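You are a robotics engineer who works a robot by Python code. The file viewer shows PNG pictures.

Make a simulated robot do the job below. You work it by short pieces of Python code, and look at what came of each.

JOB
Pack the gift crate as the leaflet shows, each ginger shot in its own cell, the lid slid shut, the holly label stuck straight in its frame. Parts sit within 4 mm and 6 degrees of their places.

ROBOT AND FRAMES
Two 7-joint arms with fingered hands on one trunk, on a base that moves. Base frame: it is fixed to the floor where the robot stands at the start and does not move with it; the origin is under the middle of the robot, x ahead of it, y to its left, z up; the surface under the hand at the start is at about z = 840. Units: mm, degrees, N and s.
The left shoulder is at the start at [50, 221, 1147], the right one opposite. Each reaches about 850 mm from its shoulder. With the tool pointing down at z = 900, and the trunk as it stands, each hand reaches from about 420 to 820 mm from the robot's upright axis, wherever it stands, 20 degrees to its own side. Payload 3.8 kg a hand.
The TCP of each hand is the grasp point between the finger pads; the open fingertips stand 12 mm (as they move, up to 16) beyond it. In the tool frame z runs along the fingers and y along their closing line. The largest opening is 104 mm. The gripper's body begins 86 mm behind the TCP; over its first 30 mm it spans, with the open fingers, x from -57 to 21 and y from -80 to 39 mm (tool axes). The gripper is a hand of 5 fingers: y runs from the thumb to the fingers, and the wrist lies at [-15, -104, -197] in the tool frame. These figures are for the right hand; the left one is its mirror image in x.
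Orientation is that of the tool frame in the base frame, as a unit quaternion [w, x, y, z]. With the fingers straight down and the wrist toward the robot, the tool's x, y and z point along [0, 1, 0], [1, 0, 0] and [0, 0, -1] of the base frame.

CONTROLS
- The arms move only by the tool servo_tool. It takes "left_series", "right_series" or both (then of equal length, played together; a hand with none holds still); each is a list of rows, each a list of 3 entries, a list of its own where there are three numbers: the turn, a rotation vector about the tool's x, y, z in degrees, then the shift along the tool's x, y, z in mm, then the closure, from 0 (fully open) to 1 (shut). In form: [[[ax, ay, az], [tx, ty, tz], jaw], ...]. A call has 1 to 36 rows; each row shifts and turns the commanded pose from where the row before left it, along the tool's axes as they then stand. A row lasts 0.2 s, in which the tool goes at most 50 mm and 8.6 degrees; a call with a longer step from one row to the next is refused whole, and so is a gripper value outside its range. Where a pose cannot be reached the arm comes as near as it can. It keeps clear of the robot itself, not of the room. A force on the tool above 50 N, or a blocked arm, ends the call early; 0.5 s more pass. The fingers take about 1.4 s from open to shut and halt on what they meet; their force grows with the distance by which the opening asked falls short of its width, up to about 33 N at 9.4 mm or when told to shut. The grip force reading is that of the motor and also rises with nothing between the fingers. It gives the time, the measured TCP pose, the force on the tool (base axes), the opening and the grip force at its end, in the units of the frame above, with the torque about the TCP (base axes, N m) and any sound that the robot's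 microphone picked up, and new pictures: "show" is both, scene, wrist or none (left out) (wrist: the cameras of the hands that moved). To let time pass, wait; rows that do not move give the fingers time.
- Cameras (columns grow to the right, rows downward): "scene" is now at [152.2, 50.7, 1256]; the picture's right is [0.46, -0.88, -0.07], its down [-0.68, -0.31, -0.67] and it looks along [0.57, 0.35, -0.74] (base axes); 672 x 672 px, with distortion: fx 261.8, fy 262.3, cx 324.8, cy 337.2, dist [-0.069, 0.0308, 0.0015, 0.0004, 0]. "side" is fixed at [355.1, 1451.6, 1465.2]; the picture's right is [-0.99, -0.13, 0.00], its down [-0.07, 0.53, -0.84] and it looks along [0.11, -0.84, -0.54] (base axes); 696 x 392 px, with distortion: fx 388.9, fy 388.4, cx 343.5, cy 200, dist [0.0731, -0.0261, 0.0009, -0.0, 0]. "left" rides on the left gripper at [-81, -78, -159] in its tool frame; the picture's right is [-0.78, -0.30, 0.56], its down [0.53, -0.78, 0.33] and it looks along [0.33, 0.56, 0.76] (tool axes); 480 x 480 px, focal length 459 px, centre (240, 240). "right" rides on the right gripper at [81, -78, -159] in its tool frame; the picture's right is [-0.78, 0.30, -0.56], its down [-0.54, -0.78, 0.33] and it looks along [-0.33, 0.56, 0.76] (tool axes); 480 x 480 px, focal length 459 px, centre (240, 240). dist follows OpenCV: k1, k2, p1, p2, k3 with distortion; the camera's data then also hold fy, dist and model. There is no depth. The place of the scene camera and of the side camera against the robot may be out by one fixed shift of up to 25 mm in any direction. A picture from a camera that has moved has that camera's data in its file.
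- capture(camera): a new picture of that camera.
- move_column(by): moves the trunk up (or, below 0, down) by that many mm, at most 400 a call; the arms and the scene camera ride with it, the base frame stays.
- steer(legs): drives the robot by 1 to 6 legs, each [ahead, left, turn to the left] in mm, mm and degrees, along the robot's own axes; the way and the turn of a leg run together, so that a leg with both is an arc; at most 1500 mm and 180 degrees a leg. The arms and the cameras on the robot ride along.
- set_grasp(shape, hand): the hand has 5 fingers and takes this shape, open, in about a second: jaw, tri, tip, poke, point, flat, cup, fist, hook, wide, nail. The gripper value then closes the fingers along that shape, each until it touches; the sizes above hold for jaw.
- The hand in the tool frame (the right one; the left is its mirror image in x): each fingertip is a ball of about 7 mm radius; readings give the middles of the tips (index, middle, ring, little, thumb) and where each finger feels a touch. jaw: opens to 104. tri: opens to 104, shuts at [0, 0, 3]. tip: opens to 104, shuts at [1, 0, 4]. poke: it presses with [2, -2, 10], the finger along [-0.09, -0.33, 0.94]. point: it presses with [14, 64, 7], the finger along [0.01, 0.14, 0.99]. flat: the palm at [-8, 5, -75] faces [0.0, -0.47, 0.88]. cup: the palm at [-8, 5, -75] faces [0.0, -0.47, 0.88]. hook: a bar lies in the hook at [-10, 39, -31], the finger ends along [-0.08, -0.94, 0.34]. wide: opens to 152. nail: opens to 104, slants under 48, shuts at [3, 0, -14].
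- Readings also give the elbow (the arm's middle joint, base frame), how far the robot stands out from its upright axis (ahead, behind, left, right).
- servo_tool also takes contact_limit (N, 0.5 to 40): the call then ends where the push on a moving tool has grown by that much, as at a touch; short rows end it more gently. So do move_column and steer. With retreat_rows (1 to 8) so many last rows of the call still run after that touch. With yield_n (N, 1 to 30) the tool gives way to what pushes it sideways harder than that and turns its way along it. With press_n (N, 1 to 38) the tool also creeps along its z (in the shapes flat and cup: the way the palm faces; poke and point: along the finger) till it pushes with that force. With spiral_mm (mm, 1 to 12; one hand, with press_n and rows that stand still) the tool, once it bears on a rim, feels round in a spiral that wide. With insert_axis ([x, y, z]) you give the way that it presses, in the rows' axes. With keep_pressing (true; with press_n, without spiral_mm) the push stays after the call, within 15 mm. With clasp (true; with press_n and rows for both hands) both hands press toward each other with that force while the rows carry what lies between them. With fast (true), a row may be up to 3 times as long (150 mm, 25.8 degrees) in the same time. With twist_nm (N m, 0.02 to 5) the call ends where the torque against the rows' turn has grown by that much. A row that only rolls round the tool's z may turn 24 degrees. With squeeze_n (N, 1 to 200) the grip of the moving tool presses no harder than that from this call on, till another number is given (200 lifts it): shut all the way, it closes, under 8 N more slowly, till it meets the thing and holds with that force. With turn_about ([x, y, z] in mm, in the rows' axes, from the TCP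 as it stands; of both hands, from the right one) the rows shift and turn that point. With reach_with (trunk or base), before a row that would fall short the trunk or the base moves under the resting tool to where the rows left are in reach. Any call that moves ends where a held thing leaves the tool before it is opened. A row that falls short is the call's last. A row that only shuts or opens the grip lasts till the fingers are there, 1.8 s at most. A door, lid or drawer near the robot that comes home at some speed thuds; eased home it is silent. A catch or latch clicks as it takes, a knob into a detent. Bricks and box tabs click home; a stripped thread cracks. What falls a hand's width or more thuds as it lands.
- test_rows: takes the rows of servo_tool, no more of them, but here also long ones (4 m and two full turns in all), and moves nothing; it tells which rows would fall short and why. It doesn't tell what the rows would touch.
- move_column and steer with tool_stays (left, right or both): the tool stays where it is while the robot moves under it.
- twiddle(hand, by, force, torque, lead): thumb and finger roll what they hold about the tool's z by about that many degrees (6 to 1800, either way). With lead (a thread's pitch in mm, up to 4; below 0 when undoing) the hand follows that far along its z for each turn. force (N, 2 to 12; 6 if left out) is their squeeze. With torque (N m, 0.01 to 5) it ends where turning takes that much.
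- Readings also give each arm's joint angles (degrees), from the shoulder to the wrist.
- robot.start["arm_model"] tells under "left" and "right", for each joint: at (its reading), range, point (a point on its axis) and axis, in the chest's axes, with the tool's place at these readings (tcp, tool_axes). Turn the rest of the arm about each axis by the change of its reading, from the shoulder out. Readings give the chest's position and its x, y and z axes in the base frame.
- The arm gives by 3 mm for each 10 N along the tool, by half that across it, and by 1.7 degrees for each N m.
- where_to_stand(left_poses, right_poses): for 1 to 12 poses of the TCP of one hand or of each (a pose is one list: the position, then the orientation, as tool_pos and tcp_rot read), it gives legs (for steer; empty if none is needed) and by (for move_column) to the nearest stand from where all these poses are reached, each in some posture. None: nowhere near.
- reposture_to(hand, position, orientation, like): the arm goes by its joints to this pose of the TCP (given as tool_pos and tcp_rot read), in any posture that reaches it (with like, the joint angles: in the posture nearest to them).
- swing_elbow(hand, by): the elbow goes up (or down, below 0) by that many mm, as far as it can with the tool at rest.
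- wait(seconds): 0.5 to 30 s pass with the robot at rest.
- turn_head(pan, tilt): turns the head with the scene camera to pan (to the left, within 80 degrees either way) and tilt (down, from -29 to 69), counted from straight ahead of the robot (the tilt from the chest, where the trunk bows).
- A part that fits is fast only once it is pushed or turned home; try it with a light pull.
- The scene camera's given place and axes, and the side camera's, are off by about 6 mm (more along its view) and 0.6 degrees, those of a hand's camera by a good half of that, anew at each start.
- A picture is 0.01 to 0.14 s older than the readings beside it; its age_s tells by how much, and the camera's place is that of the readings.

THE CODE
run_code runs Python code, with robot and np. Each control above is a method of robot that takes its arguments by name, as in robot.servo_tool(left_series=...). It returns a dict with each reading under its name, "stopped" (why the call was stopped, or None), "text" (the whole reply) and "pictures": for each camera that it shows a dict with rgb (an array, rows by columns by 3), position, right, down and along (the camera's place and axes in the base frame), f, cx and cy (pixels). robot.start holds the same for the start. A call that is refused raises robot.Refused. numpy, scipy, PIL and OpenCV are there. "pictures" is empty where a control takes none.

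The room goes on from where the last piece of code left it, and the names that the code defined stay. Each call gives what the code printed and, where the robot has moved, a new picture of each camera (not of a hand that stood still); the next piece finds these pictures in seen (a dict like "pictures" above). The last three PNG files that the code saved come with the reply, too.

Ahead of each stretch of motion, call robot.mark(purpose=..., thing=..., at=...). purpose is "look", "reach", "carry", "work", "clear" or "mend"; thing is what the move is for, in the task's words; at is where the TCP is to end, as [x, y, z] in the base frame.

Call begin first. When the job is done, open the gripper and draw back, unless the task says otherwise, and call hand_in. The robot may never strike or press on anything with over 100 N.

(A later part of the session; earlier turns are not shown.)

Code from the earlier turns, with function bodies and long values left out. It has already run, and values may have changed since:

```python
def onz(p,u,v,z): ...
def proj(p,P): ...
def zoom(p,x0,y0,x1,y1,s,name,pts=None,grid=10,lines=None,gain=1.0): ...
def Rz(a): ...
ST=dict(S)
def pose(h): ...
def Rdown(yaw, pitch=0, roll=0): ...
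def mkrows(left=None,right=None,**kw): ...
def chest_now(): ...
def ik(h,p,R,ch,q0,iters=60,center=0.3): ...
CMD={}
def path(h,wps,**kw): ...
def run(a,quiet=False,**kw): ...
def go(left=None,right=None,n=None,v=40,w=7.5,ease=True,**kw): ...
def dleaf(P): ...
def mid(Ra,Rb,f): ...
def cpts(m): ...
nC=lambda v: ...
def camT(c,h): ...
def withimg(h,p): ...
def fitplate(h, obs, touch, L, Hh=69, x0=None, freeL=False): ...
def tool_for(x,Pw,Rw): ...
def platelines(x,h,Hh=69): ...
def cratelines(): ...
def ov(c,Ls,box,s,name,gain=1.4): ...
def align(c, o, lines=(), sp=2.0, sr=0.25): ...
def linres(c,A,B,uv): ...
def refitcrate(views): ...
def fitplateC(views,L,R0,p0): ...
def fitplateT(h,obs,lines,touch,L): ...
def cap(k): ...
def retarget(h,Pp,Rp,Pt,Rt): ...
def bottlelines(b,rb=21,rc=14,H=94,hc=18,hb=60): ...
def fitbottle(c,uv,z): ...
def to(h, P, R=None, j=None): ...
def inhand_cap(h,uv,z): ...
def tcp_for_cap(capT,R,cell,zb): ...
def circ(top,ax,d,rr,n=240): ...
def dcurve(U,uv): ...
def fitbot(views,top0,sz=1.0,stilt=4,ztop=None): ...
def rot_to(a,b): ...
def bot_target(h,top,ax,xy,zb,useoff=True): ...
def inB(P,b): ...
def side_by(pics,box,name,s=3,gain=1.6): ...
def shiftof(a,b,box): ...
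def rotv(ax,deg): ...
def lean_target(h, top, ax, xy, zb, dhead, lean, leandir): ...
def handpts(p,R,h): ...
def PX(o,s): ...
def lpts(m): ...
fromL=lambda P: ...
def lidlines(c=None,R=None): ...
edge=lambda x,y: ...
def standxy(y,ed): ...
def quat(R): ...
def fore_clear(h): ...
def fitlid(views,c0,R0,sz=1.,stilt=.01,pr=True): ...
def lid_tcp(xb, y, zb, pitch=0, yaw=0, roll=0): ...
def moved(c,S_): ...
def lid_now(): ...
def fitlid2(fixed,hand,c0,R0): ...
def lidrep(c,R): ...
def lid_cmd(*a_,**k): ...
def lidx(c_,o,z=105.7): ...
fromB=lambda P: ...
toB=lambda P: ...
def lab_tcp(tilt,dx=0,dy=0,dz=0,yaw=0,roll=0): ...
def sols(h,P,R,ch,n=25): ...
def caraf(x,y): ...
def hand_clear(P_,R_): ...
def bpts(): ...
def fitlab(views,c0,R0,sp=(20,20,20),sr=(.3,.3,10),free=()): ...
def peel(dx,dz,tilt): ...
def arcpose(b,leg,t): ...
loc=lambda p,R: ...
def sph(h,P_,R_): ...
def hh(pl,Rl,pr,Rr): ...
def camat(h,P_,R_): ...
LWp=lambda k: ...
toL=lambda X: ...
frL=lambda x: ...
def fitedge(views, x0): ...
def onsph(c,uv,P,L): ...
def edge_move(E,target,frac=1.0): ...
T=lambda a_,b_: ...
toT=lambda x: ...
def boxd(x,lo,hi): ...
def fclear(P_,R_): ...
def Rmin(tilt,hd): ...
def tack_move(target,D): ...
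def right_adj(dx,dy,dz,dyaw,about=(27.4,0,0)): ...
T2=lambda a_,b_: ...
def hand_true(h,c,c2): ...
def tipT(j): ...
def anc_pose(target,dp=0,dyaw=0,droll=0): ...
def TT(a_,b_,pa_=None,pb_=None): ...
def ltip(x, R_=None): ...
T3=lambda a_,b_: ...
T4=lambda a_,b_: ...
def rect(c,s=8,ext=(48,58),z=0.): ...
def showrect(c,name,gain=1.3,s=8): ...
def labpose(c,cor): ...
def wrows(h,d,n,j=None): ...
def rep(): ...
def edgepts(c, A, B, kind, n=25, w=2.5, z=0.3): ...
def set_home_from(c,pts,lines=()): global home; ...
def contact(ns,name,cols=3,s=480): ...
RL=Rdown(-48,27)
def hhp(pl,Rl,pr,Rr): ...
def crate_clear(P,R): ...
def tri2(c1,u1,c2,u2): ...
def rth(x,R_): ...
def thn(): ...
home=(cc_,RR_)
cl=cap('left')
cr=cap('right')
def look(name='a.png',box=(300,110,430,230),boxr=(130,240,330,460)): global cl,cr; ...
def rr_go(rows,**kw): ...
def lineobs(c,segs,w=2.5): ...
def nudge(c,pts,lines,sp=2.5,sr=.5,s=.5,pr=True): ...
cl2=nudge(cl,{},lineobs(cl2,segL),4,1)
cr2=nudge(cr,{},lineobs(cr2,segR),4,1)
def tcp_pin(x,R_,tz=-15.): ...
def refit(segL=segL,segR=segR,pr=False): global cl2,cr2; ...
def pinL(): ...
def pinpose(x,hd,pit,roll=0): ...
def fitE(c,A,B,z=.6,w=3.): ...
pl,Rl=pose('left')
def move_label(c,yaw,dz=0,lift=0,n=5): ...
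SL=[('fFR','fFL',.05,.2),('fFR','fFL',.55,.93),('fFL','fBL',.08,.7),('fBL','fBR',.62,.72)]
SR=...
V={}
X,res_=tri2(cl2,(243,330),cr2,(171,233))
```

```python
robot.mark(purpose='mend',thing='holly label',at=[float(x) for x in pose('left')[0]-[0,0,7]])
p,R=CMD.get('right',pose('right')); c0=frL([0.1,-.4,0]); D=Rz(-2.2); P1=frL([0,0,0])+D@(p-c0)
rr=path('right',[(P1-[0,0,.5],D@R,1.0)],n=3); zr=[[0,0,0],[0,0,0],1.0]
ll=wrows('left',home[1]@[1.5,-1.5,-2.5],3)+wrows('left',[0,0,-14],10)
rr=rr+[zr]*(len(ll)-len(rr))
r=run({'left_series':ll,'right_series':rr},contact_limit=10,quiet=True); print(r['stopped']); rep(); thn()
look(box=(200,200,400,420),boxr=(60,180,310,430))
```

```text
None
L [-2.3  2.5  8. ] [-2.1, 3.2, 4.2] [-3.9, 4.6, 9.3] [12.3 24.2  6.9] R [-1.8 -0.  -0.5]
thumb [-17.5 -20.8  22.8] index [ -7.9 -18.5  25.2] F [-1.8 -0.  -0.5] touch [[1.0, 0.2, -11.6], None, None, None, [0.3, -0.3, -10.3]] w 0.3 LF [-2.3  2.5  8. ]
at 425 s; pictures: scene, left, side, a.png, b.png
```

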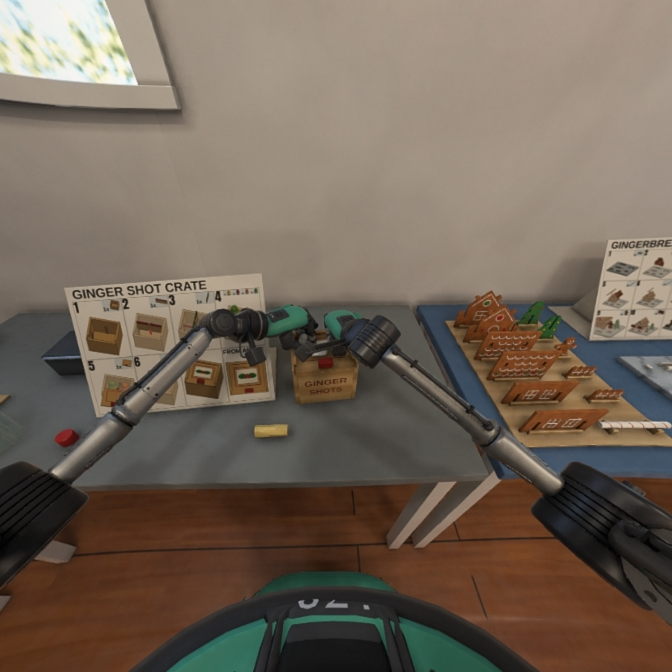

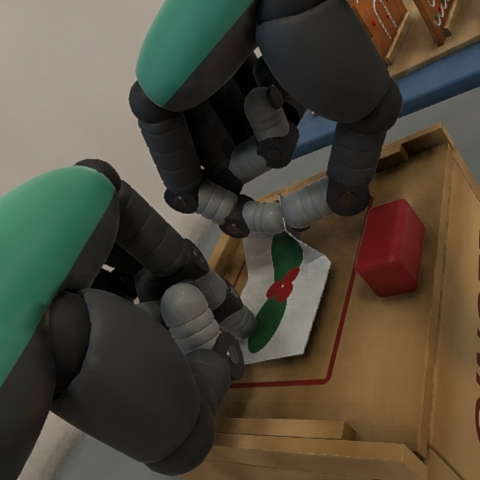

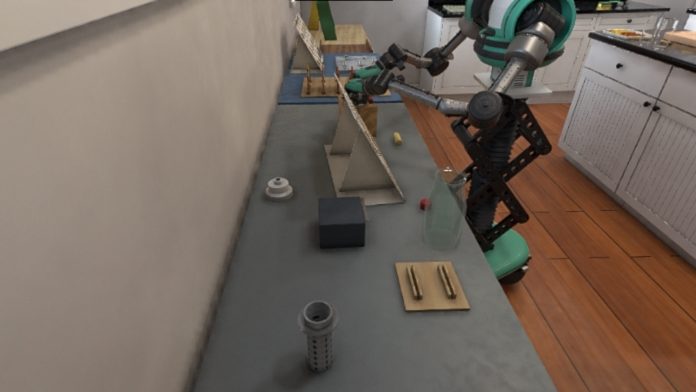

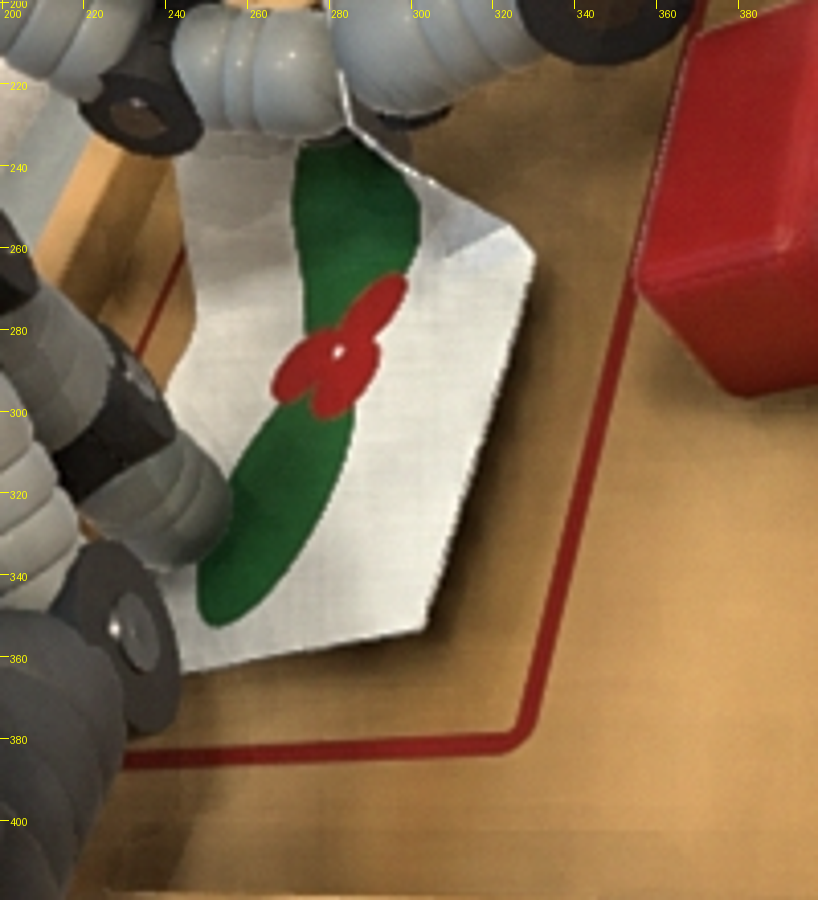

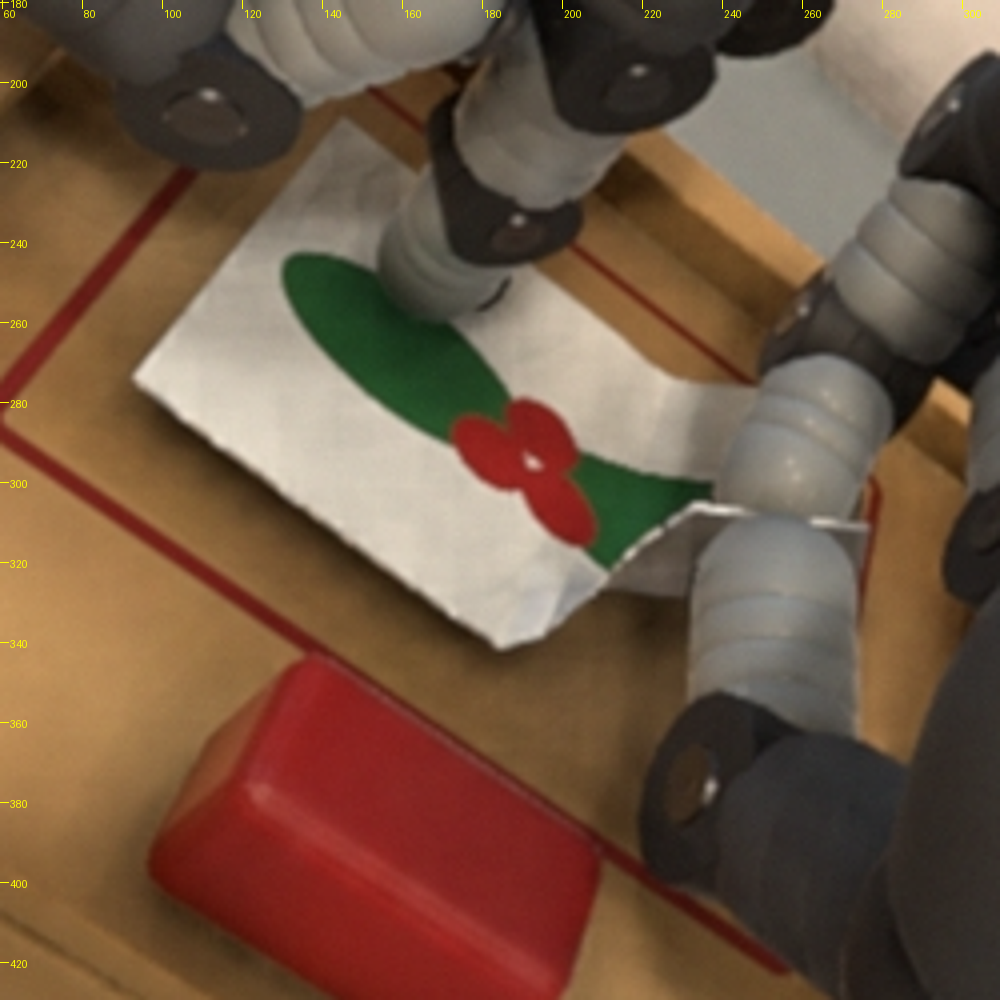

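```python
SR=[('fFL','fFR',.04,.3),('fFL','fFR',.78,.92),('fFL','fBL',.08,.55),('fBL','fBR',.45,.66),('fFR','fBR',.7,.92)]
refit(SL,SR,pr=True)
def labnow(FL,kN,kF2,berry,BL=None):
    V={}
    for nm,ab in (('FL',FL),('kN',kN),('kF2',kF2),('berry',berry)):
        if ab is None: continue
        X,res_=tri2(cl2,ab[0],cr2,ab[1]); V[nm]=toL(X); print(nm,toL(X).round(1),res_.round(1))
    if BL is not None: V['BL']=toL(onz(cr2,*BL,home[0][2]+.6)); print('BL',V['BL'].round(1))
    for a,b in (('kN','FL'),('kF2','BL'),('FL','BL')):
        if a in V and b in V: d=V[b]-V[a]; print(a,b,np.degrees(np.arctan2(d[1],d[0])).round(1),np.linalg.norm(d).round(1))
    return V
V=labnow(((303.5,353),(92.3,273.5)),((330.5,262),(184.5,342)),((247.5,278),(225.5,273)),((282,285.3),(192.5,294.7)),(145.5,208.5))
```

```text
nudge [-0.35 -0.3   2.54 -0.2   0.43  1.01] res [-1.   0.1  1.1  1.5 -1.  -0.7 -0.   0.4  0.  -0.3 -0.3  0.7  0.2 -0.  -0.1  0. ]
nudge [ 3.73  4.2   4.41 -2.09 -0.35 -0.06] res [ 0.2  0.1  0.   0.   0.  -0.   0.1  0.1 -0.3 -0.1  0.2  1.  -0.2 -0.2 -0.2 -0.2  0.7 -0.  -0.2 -2. ]
errL [-0.9  -0.22  1.67] errR [-0.34 -0.12  0.49]
FL [-28.2  38.3   6.2] [-0.4 -0.1 -0.2  0.4]
kN [-28.5  -3.9   5.5] [ 0.  0.  0. -0.]
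kF2 [ 24.4 -11.5   1.2] [ 1.6  0.3  0.8 -1.4]
berry [-2.  -0.4  2.1] [ 0.8  0.1  0.4 -0.7]
BL [25.5 36.3  0.6]
kN FL 89.6 42.2
kF2 BL 88.8 47.8
FL BL -2.1 54.0
at 425 s; pictures: none, as the robot has not moved
```

```python
zoom(cr,30,170,310,450,3.6,'a.png',gain=1.5,grid=10)
zoom(cl,200,160,400,400,4,'b.png',gain=1.8,grid=10)
lR=[('fFL','fFR',(70,292.3)),('fFL','fFR',(130,337.5)),('fFL','fFR',(215,394.5)),('fFL','fFR',(250,418)),('fFL','fBL',(64,274)),('fFL','fBL',(104,225.5)),('fBL','fBR',(155,204)),('fBL','fBR',(205,242.5)),('fBL','fBR',(244,272.5)),('fFR','fBR',(278,304)),('fFR','fBR',(275.5,325))]
b=nudge(cr,{},lR,3,.7)
b2=nudge(cr,{},lineobs(b,[('fFL','fFR',.05,.33),('fFL','fFR',.8,.93),('fFL','fBL',.08,.5),('fBL','fBR',.45,.64)],2.5)+lR[-2:]+[lR[6]],3,.7)
cr2=b2
V=labnow(((303.5,353),(92.3,273.5)),((330.5,262),(184.5,342)),((247.5,278),(225.5,273)),((282,285.3),(192.5,294.7)),(145.5,208.5))
```

```text
nudge [-0.    1.17  0.44 -0.28  0.36  0.56] res [-3.5  3.   0.6 -0.4  0.4 -0.4  0.6 -0.1 -0.8 -1.8  1.1]
nudge [ 0.18  1.31  0.29 -0.27  0.4   0.53] res [ 0.  -0.  -0.  -0.  -0.2  0.7 -0.1 -0.1  0.2  0.1 -0.  -0.3 -0.  -0.1 -0.1 -0.2 -1.8  1.1  0.2]
FL [-28.1  38.2   6.1] [-0.4 -0.1 -0.2  0.3]
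kN [-28.6  -3.8   5.6] [ 0.  0.  0. -0.]
kF2 [ 24.9 -11.4   1.7] [ 0.2  0.   0.1 -0.1]
berry [-1.8 -0.3  2.4] [-0. -0. -0.  0.]
BL [27.9 36.5  0.6]
kN FL 89.3 42.0
kF2 BL 86.4 48.0
FL BL -1.7 56.3
at 425 s; pictures: a.png, b.png
```

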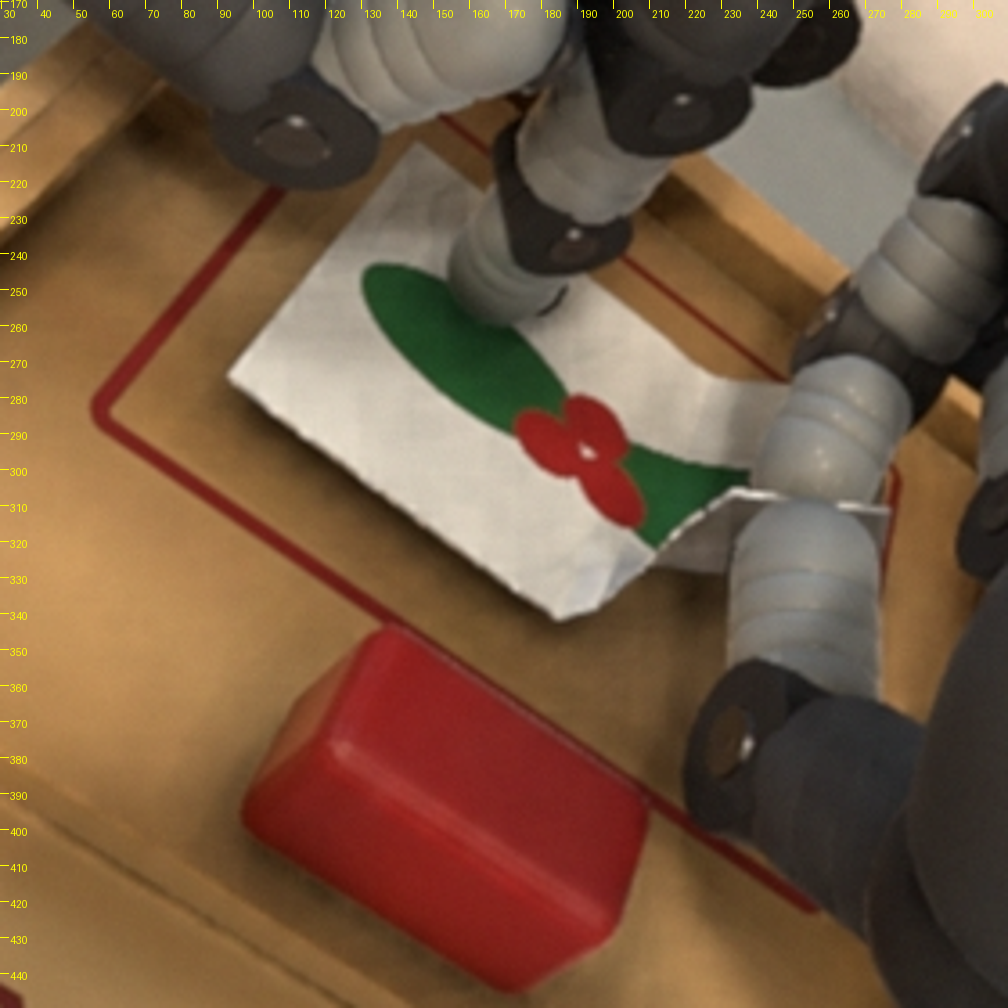

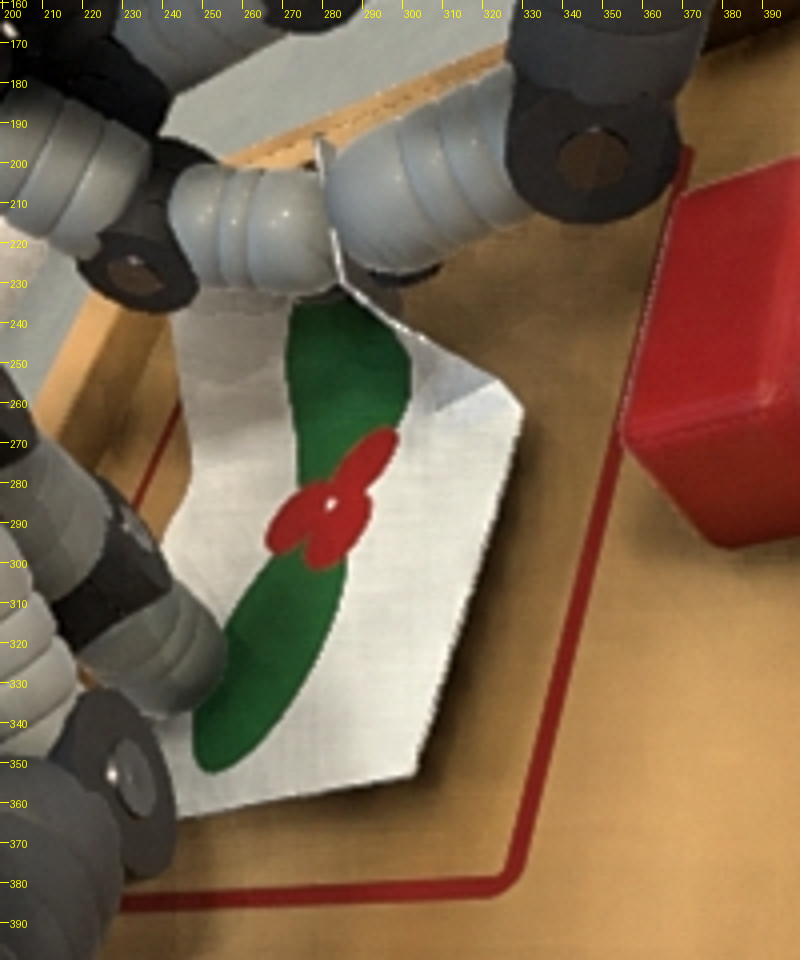

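```python
robot.mark(purpose='mend',thing='holly label',at=[float(x) for x in pose('right')[0]+home[1]@[-4,-7,-7]])
zl=[[0,0,0],[0,0,0],0.]
ll=wrows('left',home[1]@[-5.5,3.5,-8],4)+[zl]*7
js=[1,1,.96,.91,.86,.82,.8]
rr=[zr]*4+[[a[0],a[1],j] for a,j in zip(wrows('right',home[1]@[-2,-4,-4],2)+wrows('right',home[1]@[-1.5,-3,-3],5),js)]
r=run({'left_series':ll,'right_series':rr},quiet=True); print(r['stopped'],r.get('right_touch')); rep(); thn()
look(box=(200,160,400,400),boxr=(40,170,320,450))
```

```text
None [None, None, None, None, [-0.2, -46.1, -10.3]]
L [ 3.3 -1.8 18.2] [-2.1, 3.2, 4.2] [-3.8, 7.1, 10.6] [ 9.  25.3  6.5] R [-0.2  0.4 -0.2]
thumb [-35.5 -30.5  12.3] index [  2.8 -25.   22.2] F [-0.2  0.4 -0.2] touch [None, None, None, None, [-0.2, -46.1, -10.3]] w 25.5 LF [ 3.3 -1.8 18.2]
at 428 s; pictures: scene, right, left, side, a.png, b.png
```

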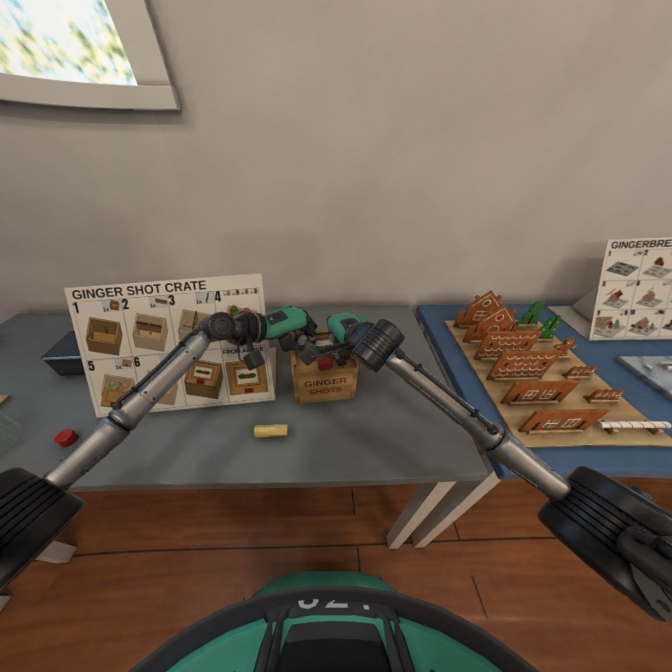

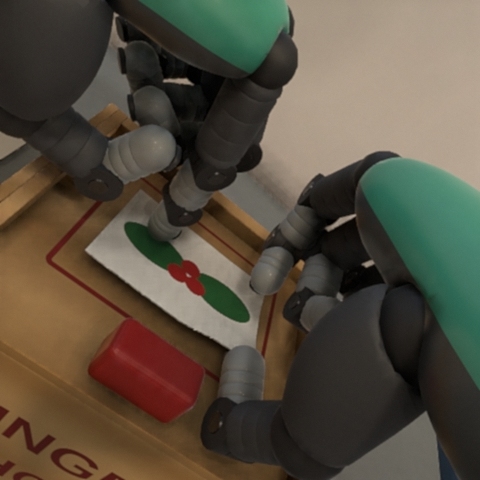

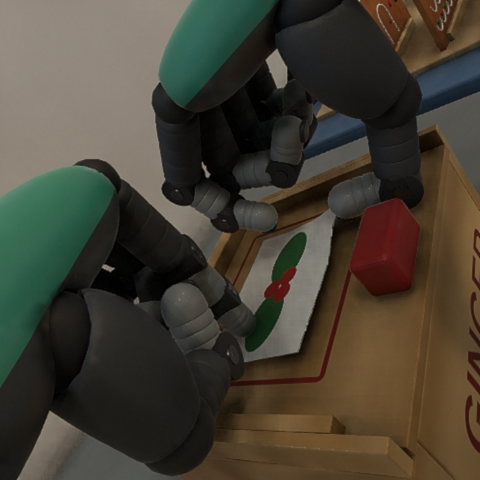

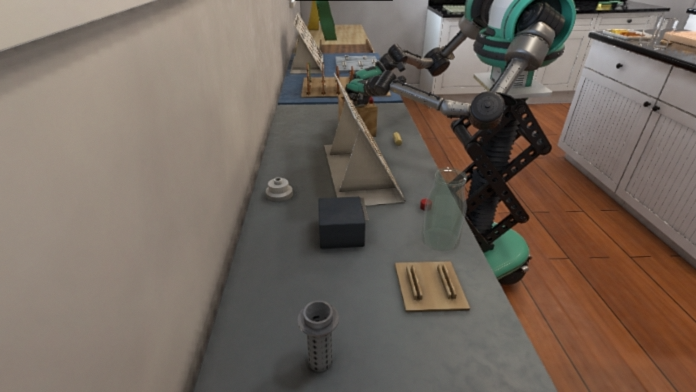

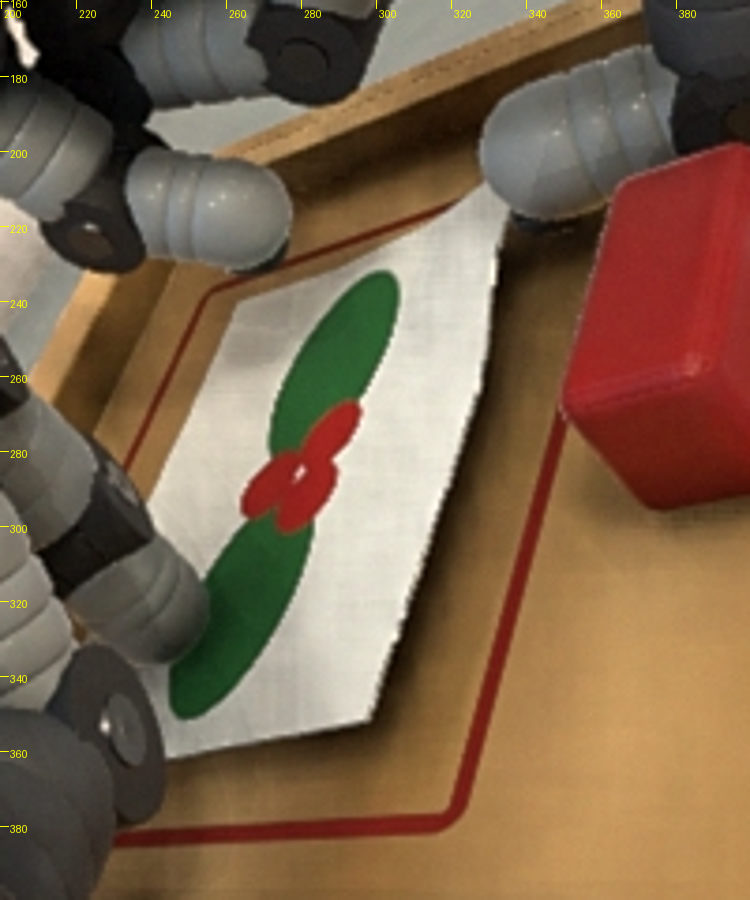

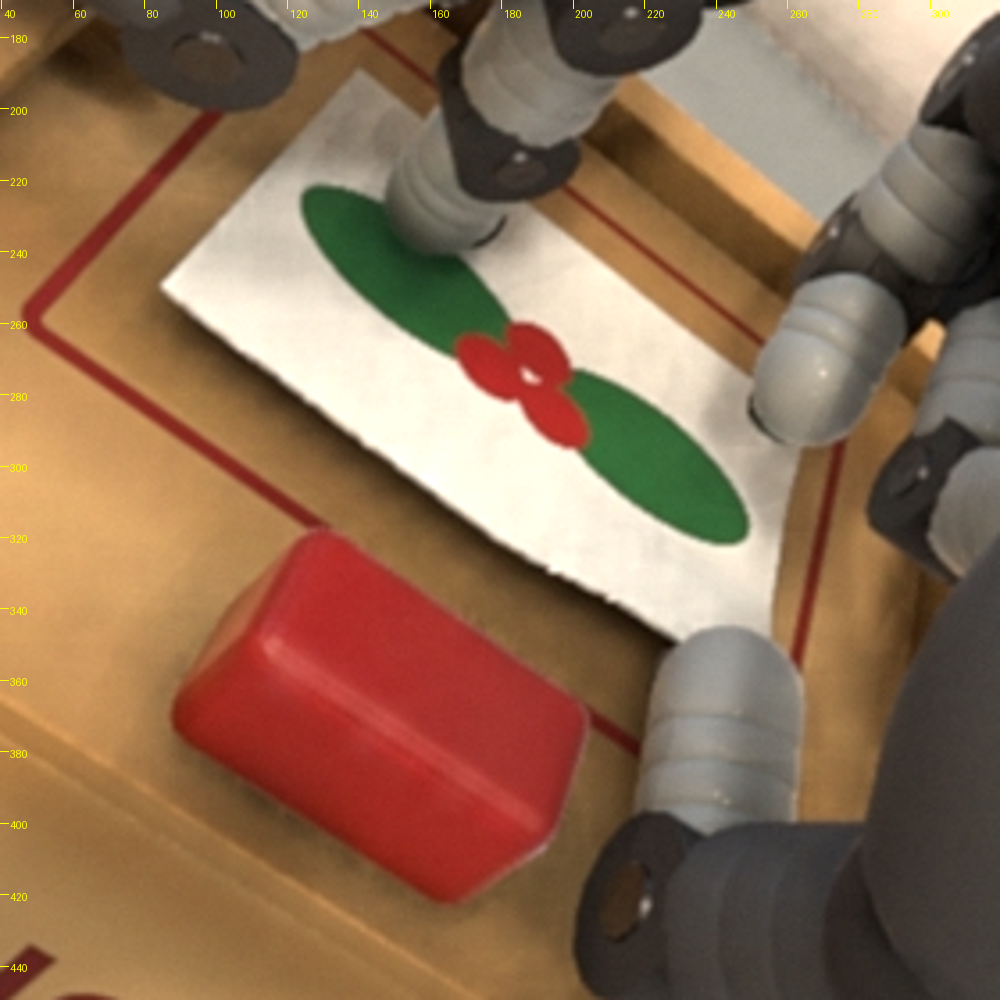

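```python
RW=Rdown(-48,15)
fr4=[frL([x,y,0]) for x,y in ((-36,46),(-36,-46),(36,-46),(36,46))]
qR=np.array(ST['right_joint angles']); qL=np.array(ST['left_joint angles']); ch=chest_now()
for pos,hd,pit in (((-20,-105,60),25,10),((-10,-115,70),35,10),((-20,-110,80),35,0),((0,-120,70),45,10),((-10,-120,90),40,5)):
    P,R,_=pinpose(pos,hd,pit); c=camat('right',P,R); q,e,m,_=ik('right',P,R,ch,qR)
    print(pos,hd,pit,proj(c,fr4).round().tolist(),round(e,1),round(m),[hhp(ltip([x,-33,0],RW),RW,P,R)[0] for x in (-19,19)])
for x,y in ((19,31),(19,-31),(-19,31),(-19,-31)):
    P=ltip([x,y,0],RW); q,e,m,pts=ik('left',P,RW,ch,qL); A,a=sph('left',P,RW); print(x,y,round(e,1),round(m),(dleaf(A)-a).min().round())
```

```text
(-20, -105, 60) 25 10 [[300.0, 474.0], [283.0, 365.0], [151.0, 489.0], [202.0, 585.0]] 0.0 39 [13, 15]
(-10, -115, 70) 35 10 [[267.0, 497.0], [267.0, 376.0], [134.0, 474.0], [161.0, 598.0]] 0.0 45 [22, 19]
(-20, -110, 80) 35 0 [[247.0, 531.0], [227.0, 400.0], [92.0, 527.0], [142.0, 666.0]] 0.0 48 [17, 13]
(0, -120, 70) 45 10 [[243.0, 530.0], [262.0, 396.0], [128.0, 474.0], [126.0, 627.0]] 0.0 53 [28, 20]
(-10, -120, 90) 40 5 [[227.0, 518.0], [224.0, 389.0], [91.0, 482.0], [116.0, 625.0]] 0.0 50 [31, 24]
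19 31 0.0 53 33.0
19 -31 0.0 46 67.0
-19 31 0.0 47 58.0
-19 -31 0.0 50 94.0
at 428 s; pictures: none, as the robot has not moved
```

```python
CAM0={'left':pose('left'),'right':pose('right')}
for pos,hd,pit in (((-20,-105,60),25,10),((-10,-115,70),35,10),((-25,-110,70),40,15),((-30,-110,60),45,20),((-40,-100,70),35,15),((-45,-110,75),40,10)):
    P,R,_=pinpose(pos,hd,pit); c=camat('right',P,R); q,e,m,_=ik('right',P,R,ch,qR)
    print(pos,hd,pit,proj(c,fr4).round().tolist(),round(e,1),round(m),[hhp(ltip([x,-33,0],RW),RW,P,R)[0] for x in (-19,19)])
```

```text
(-20, -105, 60) 25 10 [[-56.0, 114.0], [75.0, 277.0], [174.0, 216.0], [72.0, 87.0]] 0.0 39 [13, 15]
(-10, -115, 70) 35 10 [[-38.0, 100.0], [52.0, 261.0], [166.0, 223.0], [89.0, 95.0]] 0.0 45 [22, 19]
(-25, -110, 70) 40 15 [[13.0, 120.0], [87.0, 267.0], [190.0, 242.0], [122.0, 125.0]] 0.0 42 [11, 16]
(-30, -110, 60) 45 20 [[42.0, 125.0], [107.0, 263.0], [206.0, 252.0], [143.0, 141.0]] 0.0 43 [8, 20]
(-40, -100, 70) 35 15 [[25.0, 135.0], [114.0, 280.0], [204.0, 245.0], [128.0, 129.0]] 0.0 35 [5, 17]
(-45, -110, 75) 40 10 [[56.0, 111.0], [124.0, 251.0], [217.0, 227.0], [155.0, 112.0]] 0.0 38 [12, 26]
at 428 s; pictures: none, as the robot has not moved
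```

```python
Pw,Rw,_=pinpose((-45,-122,72),45,14)
robot.mark(purpose='clear',thing='holly label',at=[float(x) for x in Pw])
p,R=CMD.get('right',pose('right'))
W=[(p+home[1]@[-6.5,-2,2.5],R,.78),(p+home[1]@[-13,-16,22],mid(R,Rw,.08),.74)]
r=run({'right_series':mkrows(right=W,n=6)['right_series']},quiet=True); print(r['stopped'],r.get('right_touch')); thn()
look(box=(200,160,400,400),boxr=(0,150,320,450))
```

```text
None None
thumb [-47.4 -45.5  33.2] index [ -8.6 -38.9  45.1] F [-0.4  0.4  1.1] touch [None, None, None, None, [-0.2, -46.1, -10.3]] w 27.1 LF [ 2.4 -3.6 18.5]
at 431 s; pictures: scene, right, side, a.png, b.png
```

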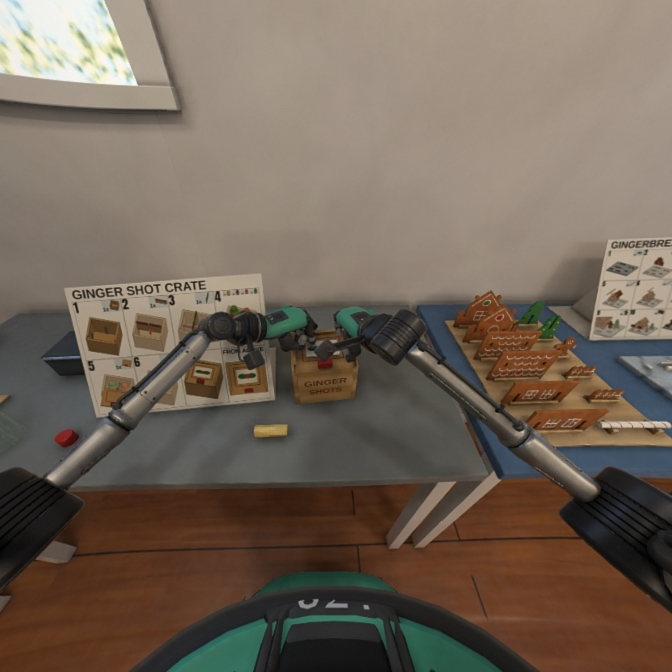

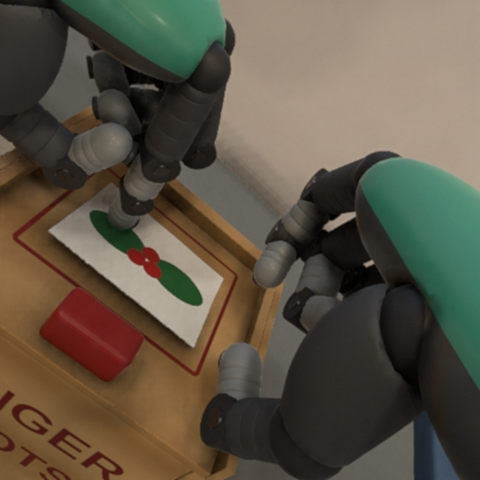

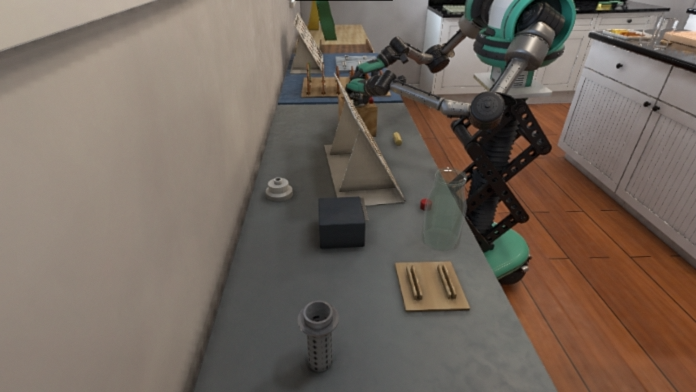

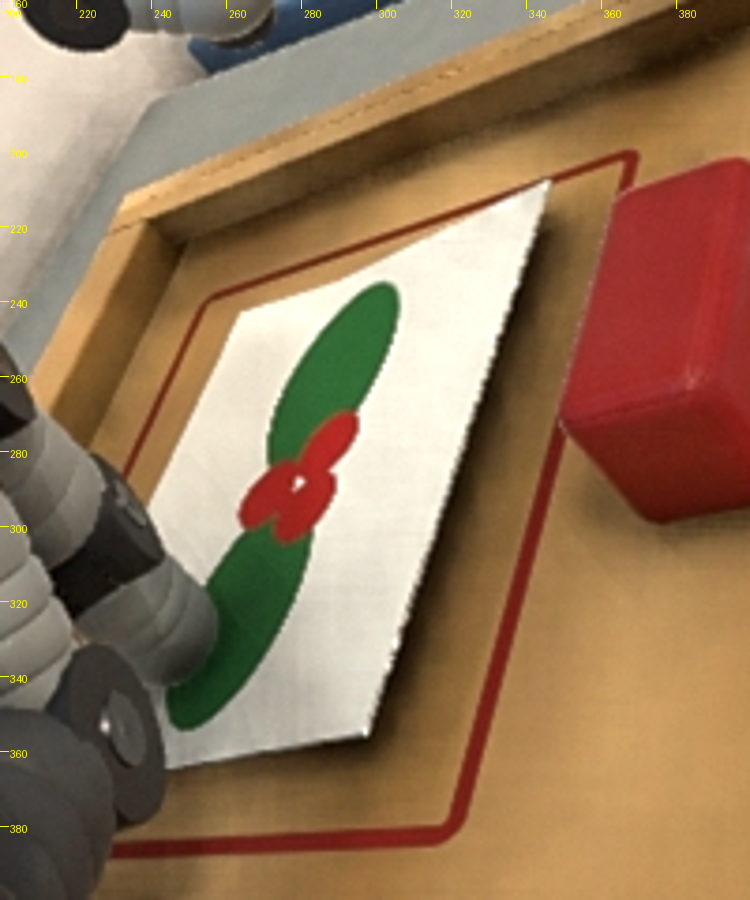

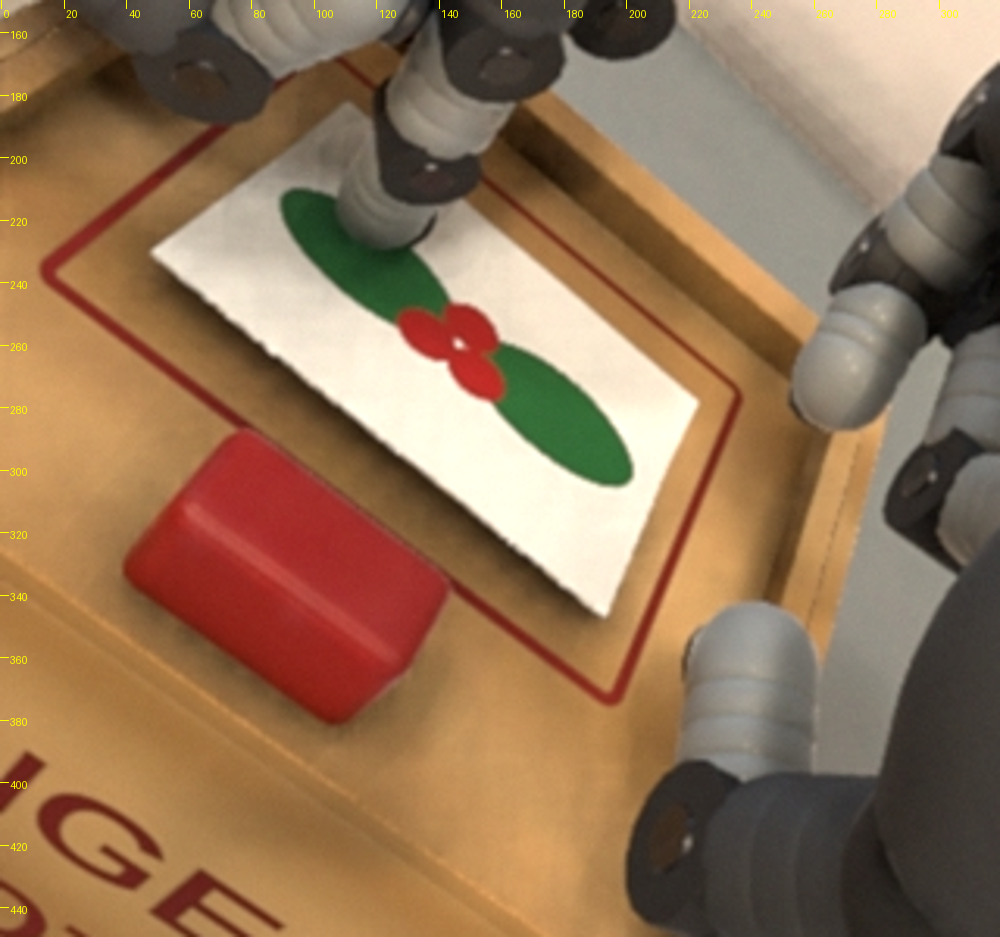

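```python
cl2=nudge(cl,{'fFR':(368.5,200.3),'fFL':(320.7,382.8),'fBR':(255.5,239.8)},[('fFL','fBL',(232,386.5)),('fBL','fBR',(234,285))],4,1,pr=False)
cl2=nudge(cl,{},lineobs(cl2,[('fFR','fFL',.65,.93),('fFL','fBL',.08,.65),('fBL','fBR',.6,.92),('fBR','fFR',.08,.35)])+[('fFR','fFL',(367.3,204)),('fFR','fBR',(360,203))],4,1)
cr2=nudge(cr,{'fFL':(13,236),'fFR':(195.3,375),'fBR':(236.5,276)},[('fFL','fBL',(65,194.5)),('fBL','fBR',(156,208))],4,1,pr=False)
cr2=nudge(cr,{},lineobs(cr2,[('fFL','fFR',.05,.33),('fFL','fFR',.83,.94),('fFL','fBL',.08,.45),('fBL','fBR',.55,.92),('fFR','fBR',.08,.92)]),4,1)
V={}
for nm,a,b in (('FL',(298,356),(47.5,230.3)),('FR',(346.3,207.3),(193.3,347)),('BR',(263.5,242.7),(223,278)),('berry',(279,288),(146.5,259.5))):
    X,res_=tri2(cl2,a,cr2,b); V[nm]=toL(X); print(nm,toL(X).round(1),res_.round(1))
print('BL',toL(onz(cr2,110.5,181.7,home[0][2]+.6)).round(1))
errL=hand_true('left',cl,cl2)[0]-pose('left')[0]; print(errL)
pl,Rl=pose('left'); print('tip',toL(pl+errL+Rl@np.array(ST['left_fingertips'][0])).round(1),'cmd',toL(CMD['left'][0]+CMD['left'][1]@np.array([-3.5,-2.2,2.3])).round(1) if 'left' in CMD else None)
```

```text
nudge [-0.11  0.84  0.86 -0.01  0.31  0.64] res [-0.2 -0.1  0.1  0.1  0.1  0.2  0.1 -0.4  1.4 -0.5 -0.2 -0.1 -0.1 -0.1 -0.  -0.1  0.1 -0.2]
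nudge [ 0.62  0.95 -1.3  -0.4   0.48  0.63] res [ 0.1  0.  -0.  -0.2  0.1  0.1  0.  -0.1  0.2  0.1 -0.1 -0.2  0.  -0.   0.  -0.   0.1  0.   0.  -0.1]
FL [-27.5  38.1   4.9] [-0.4 -0.1 -0.3  0.4]
FR [-29.9 -37.6   5.8] [-0.2 -0.  -0.1  0.1]
BR [ 25.5 -38.9   0.8] [ 0.  0.  0. -0.]
berry [-1.6 -0.5  2.2] [ 0.1  0.   0.  -0.1]
BL [28.1 36.6  0.6]
[-0.44  0.54  0.47]
tip [ 6.4 22.9  4.9] cmd None
at 431 s; pictures: none, as the robot has not moved
```

```python
robot.mark(purpose='clear',thing='holly label',at=[float(x) for x in Pw])
go(right=[(Pw,Rw,.5)],n=6)
tip0=np.array([-3.5,-2.2,2.3])
def ltp(x,R_): return frL(x)-R_@tip0
robot.mark(purpose='work',thing='holly label',at=[float(x) for x in ltp([18,-30,8],RW)])
st=(ltp([1.7,25.6,-10.5],RL),RL)
rows=path('left',[(ltp([9,29,-3],mid(RL,RW,.5)),mid(RL,RW,.5),0),(ltp([15,31.5,-1.5],RW),RW,0)],n=4,start=st,ease=False)
rows+=path('left',[(ltp([15,-32,-1.5],RW),RW,0)],n=9,start=(ltp([15,31.5,-1.5],RW),RW))
r=run({'left_series':rows},press_n=9,quiet=True); print(r['stopped'],r.get('left_touch'),r.get('heard')); rep()
pl,Rl=pose('left'); print('tip',toL(pl+errL+Rl@np.array(ST['left_fingertips'][0])).round(1))
look(box=(160,180,440,480),boxr=(20,80,280,320))
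```

```text
t 432.3 stopped None base [-58.1, -102.9, 8.7] chest [-76.3, -105.7, 1254.9]
right [478.9, -139.4, 1010.8] yaw 60.7 z [0.12, 0.215, -0.969] F [-0.5, -0.1, -0.4] w 51.6 g 0.0 q [42.4, 46.4, -39.0, 103.5, 73.8, -55.8, -16.9] el [179.9, -492.2, 1103.0]
   left_touch [[-6.1, 3.2, 10.9], None, None, None, None]
   right joints allow a turn about the tool's z of [110.0, -160.0]
None [[-3.1, 5.6, 10.7], None, None, None, None] None
L [-1.3  1.5  9.3] [-1.9, 2.9, 4.1] [-3.1, 5.6, 10.7] [ 20.5 -30.8   8.5] R [-0.  -0.   0.4]
tip [ 20.3 -34.5   5.8]
at 435 s; pictures: scene, right, left, side, a.png, b.png
```

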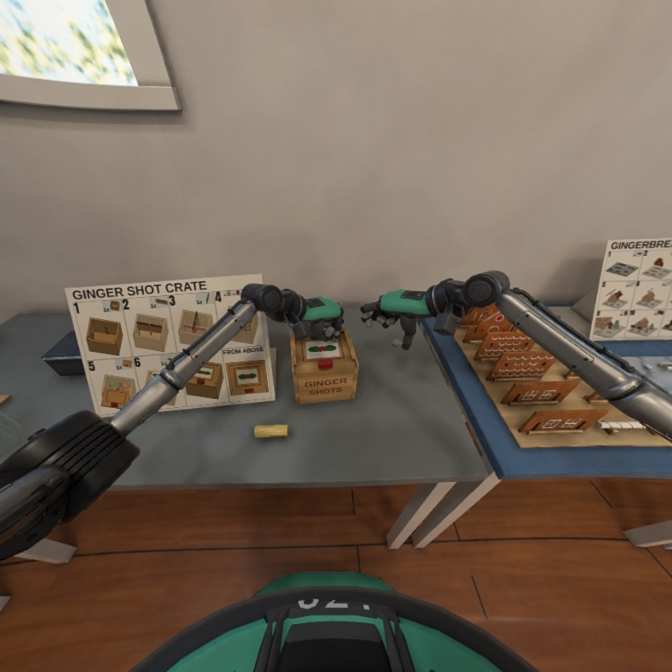

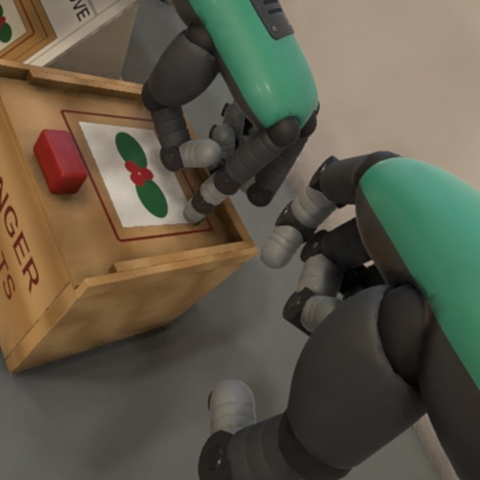

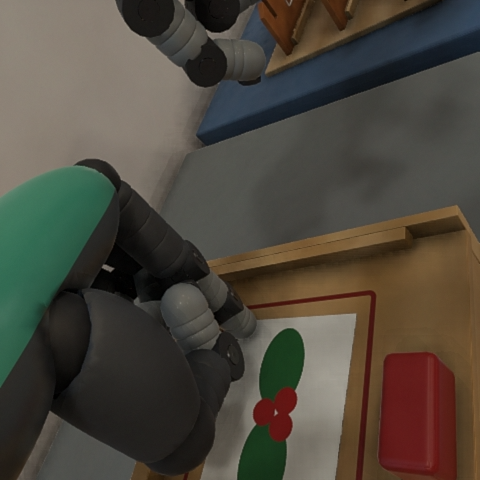

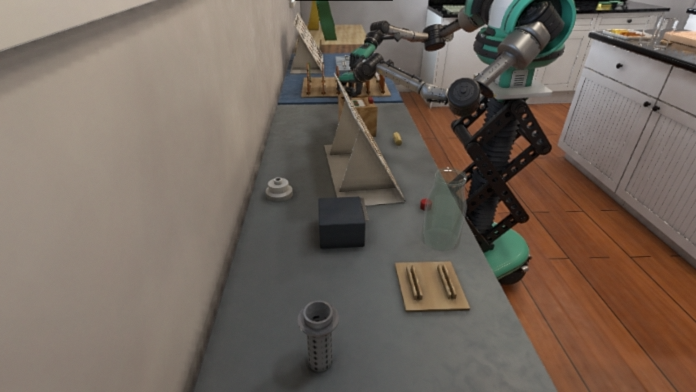

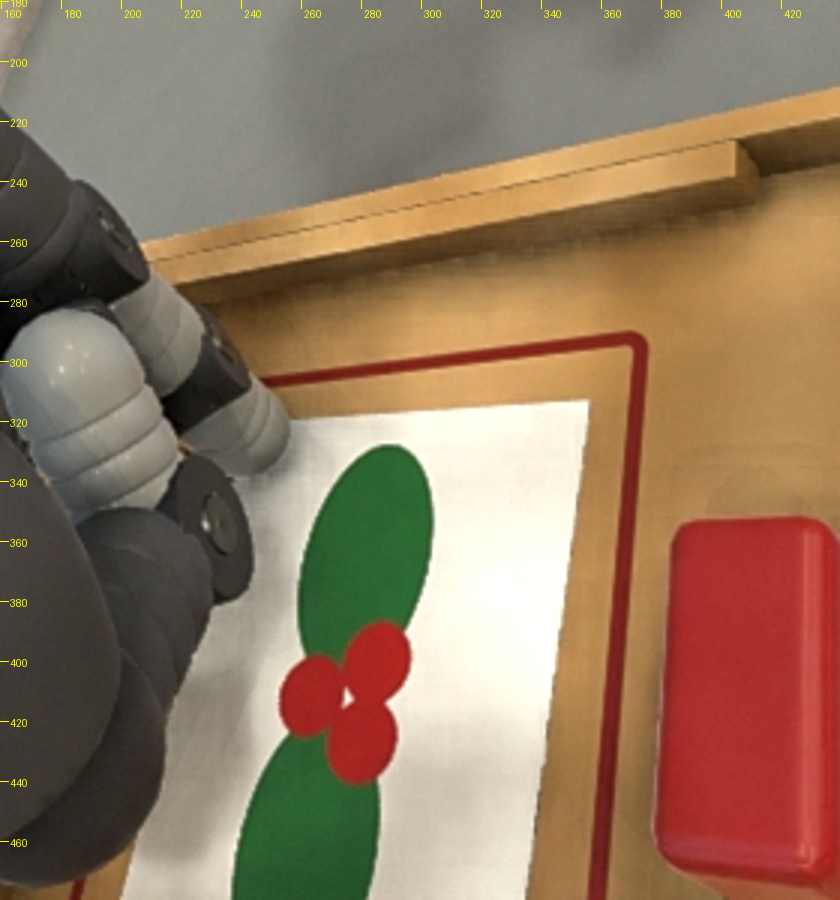

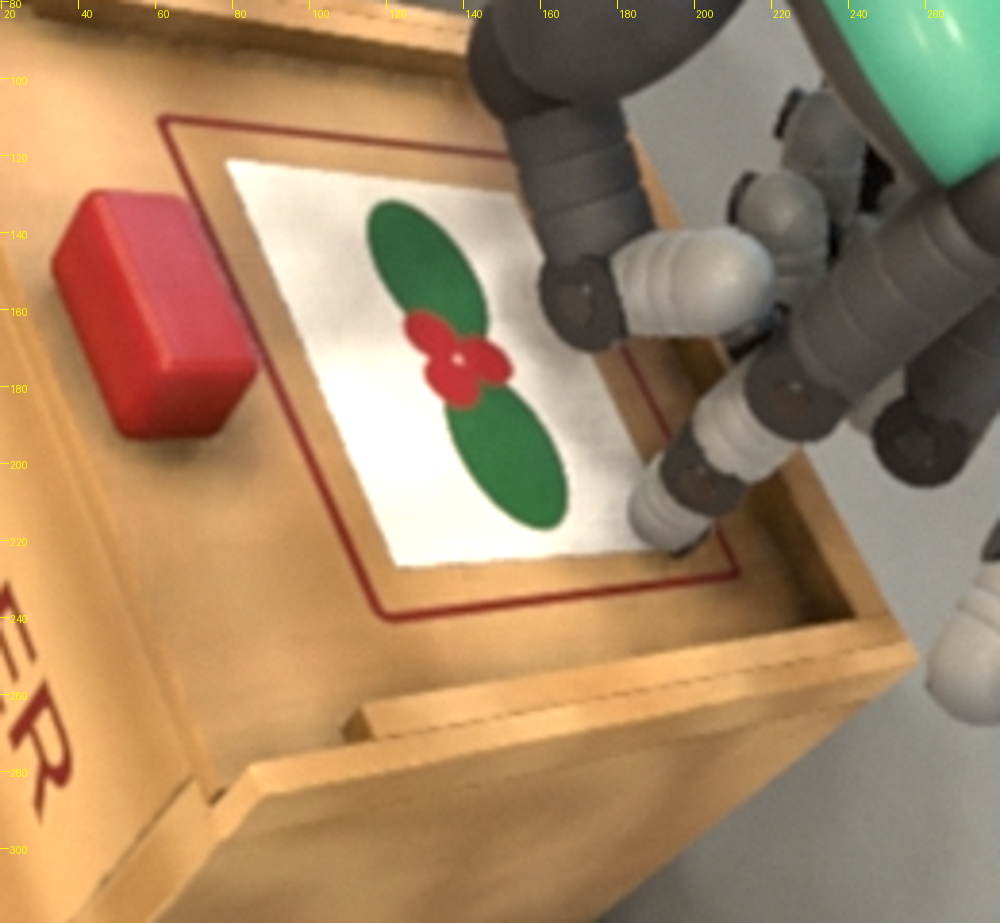

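```python
robot.mark(purpose='work',thing='holly label',at=[float(x) for x in ltp([-21,-28,8],RW)])
def seg(pts,n,ease=False):
    return path('left',[(ltp(x,RW),RW,0) for x in pts[1:]],n=n,start=(ltp(pts[0],RW),RW),ease=ease)
zP=-1.5
rows =seg([(15,-32,zP),(16,-32,9),(8,-29,12.5),(-3,-26.5,9),(-7,-24,zP)],7)
rows+=seg([(-7,-24,zP),(-7,36,zP)],8)
rows+=seg([(-7,36,zP),(-4,34,9),(-12,33,12.5),(-22,32,9),(-26,34,zP)],7)
rows+=seg([(-26,34,zP),(-26,-25,zP)],8)
print(len(rows))
r=run({'left_series':rows},quiet=True); print(r['stopped'],r.get('left_touch'),r.get('heard')); rep()
pl,Rl=pose('left'); print('tip',toL(pl+errL+Rl@np.array(ST['left_fingertips'][0])).round(1))
look(box=(160,180,440,480),boxr=(0,60,280,380))
```

```text
30
None [[-4.8, 5.7, 11.5], None, None, None, None] None
L [-1.8  3.8 11.4] [-1.9, 1.1, 3.8] [-4.8, 5.7, 11.5] [-20.7 -23.4   9.3] R [ 0.5  0.4 -0.3]
tip [-21.7 -25.5   6.4]
at 442 s; pictures: scene, left, side, a.png, b.png
```

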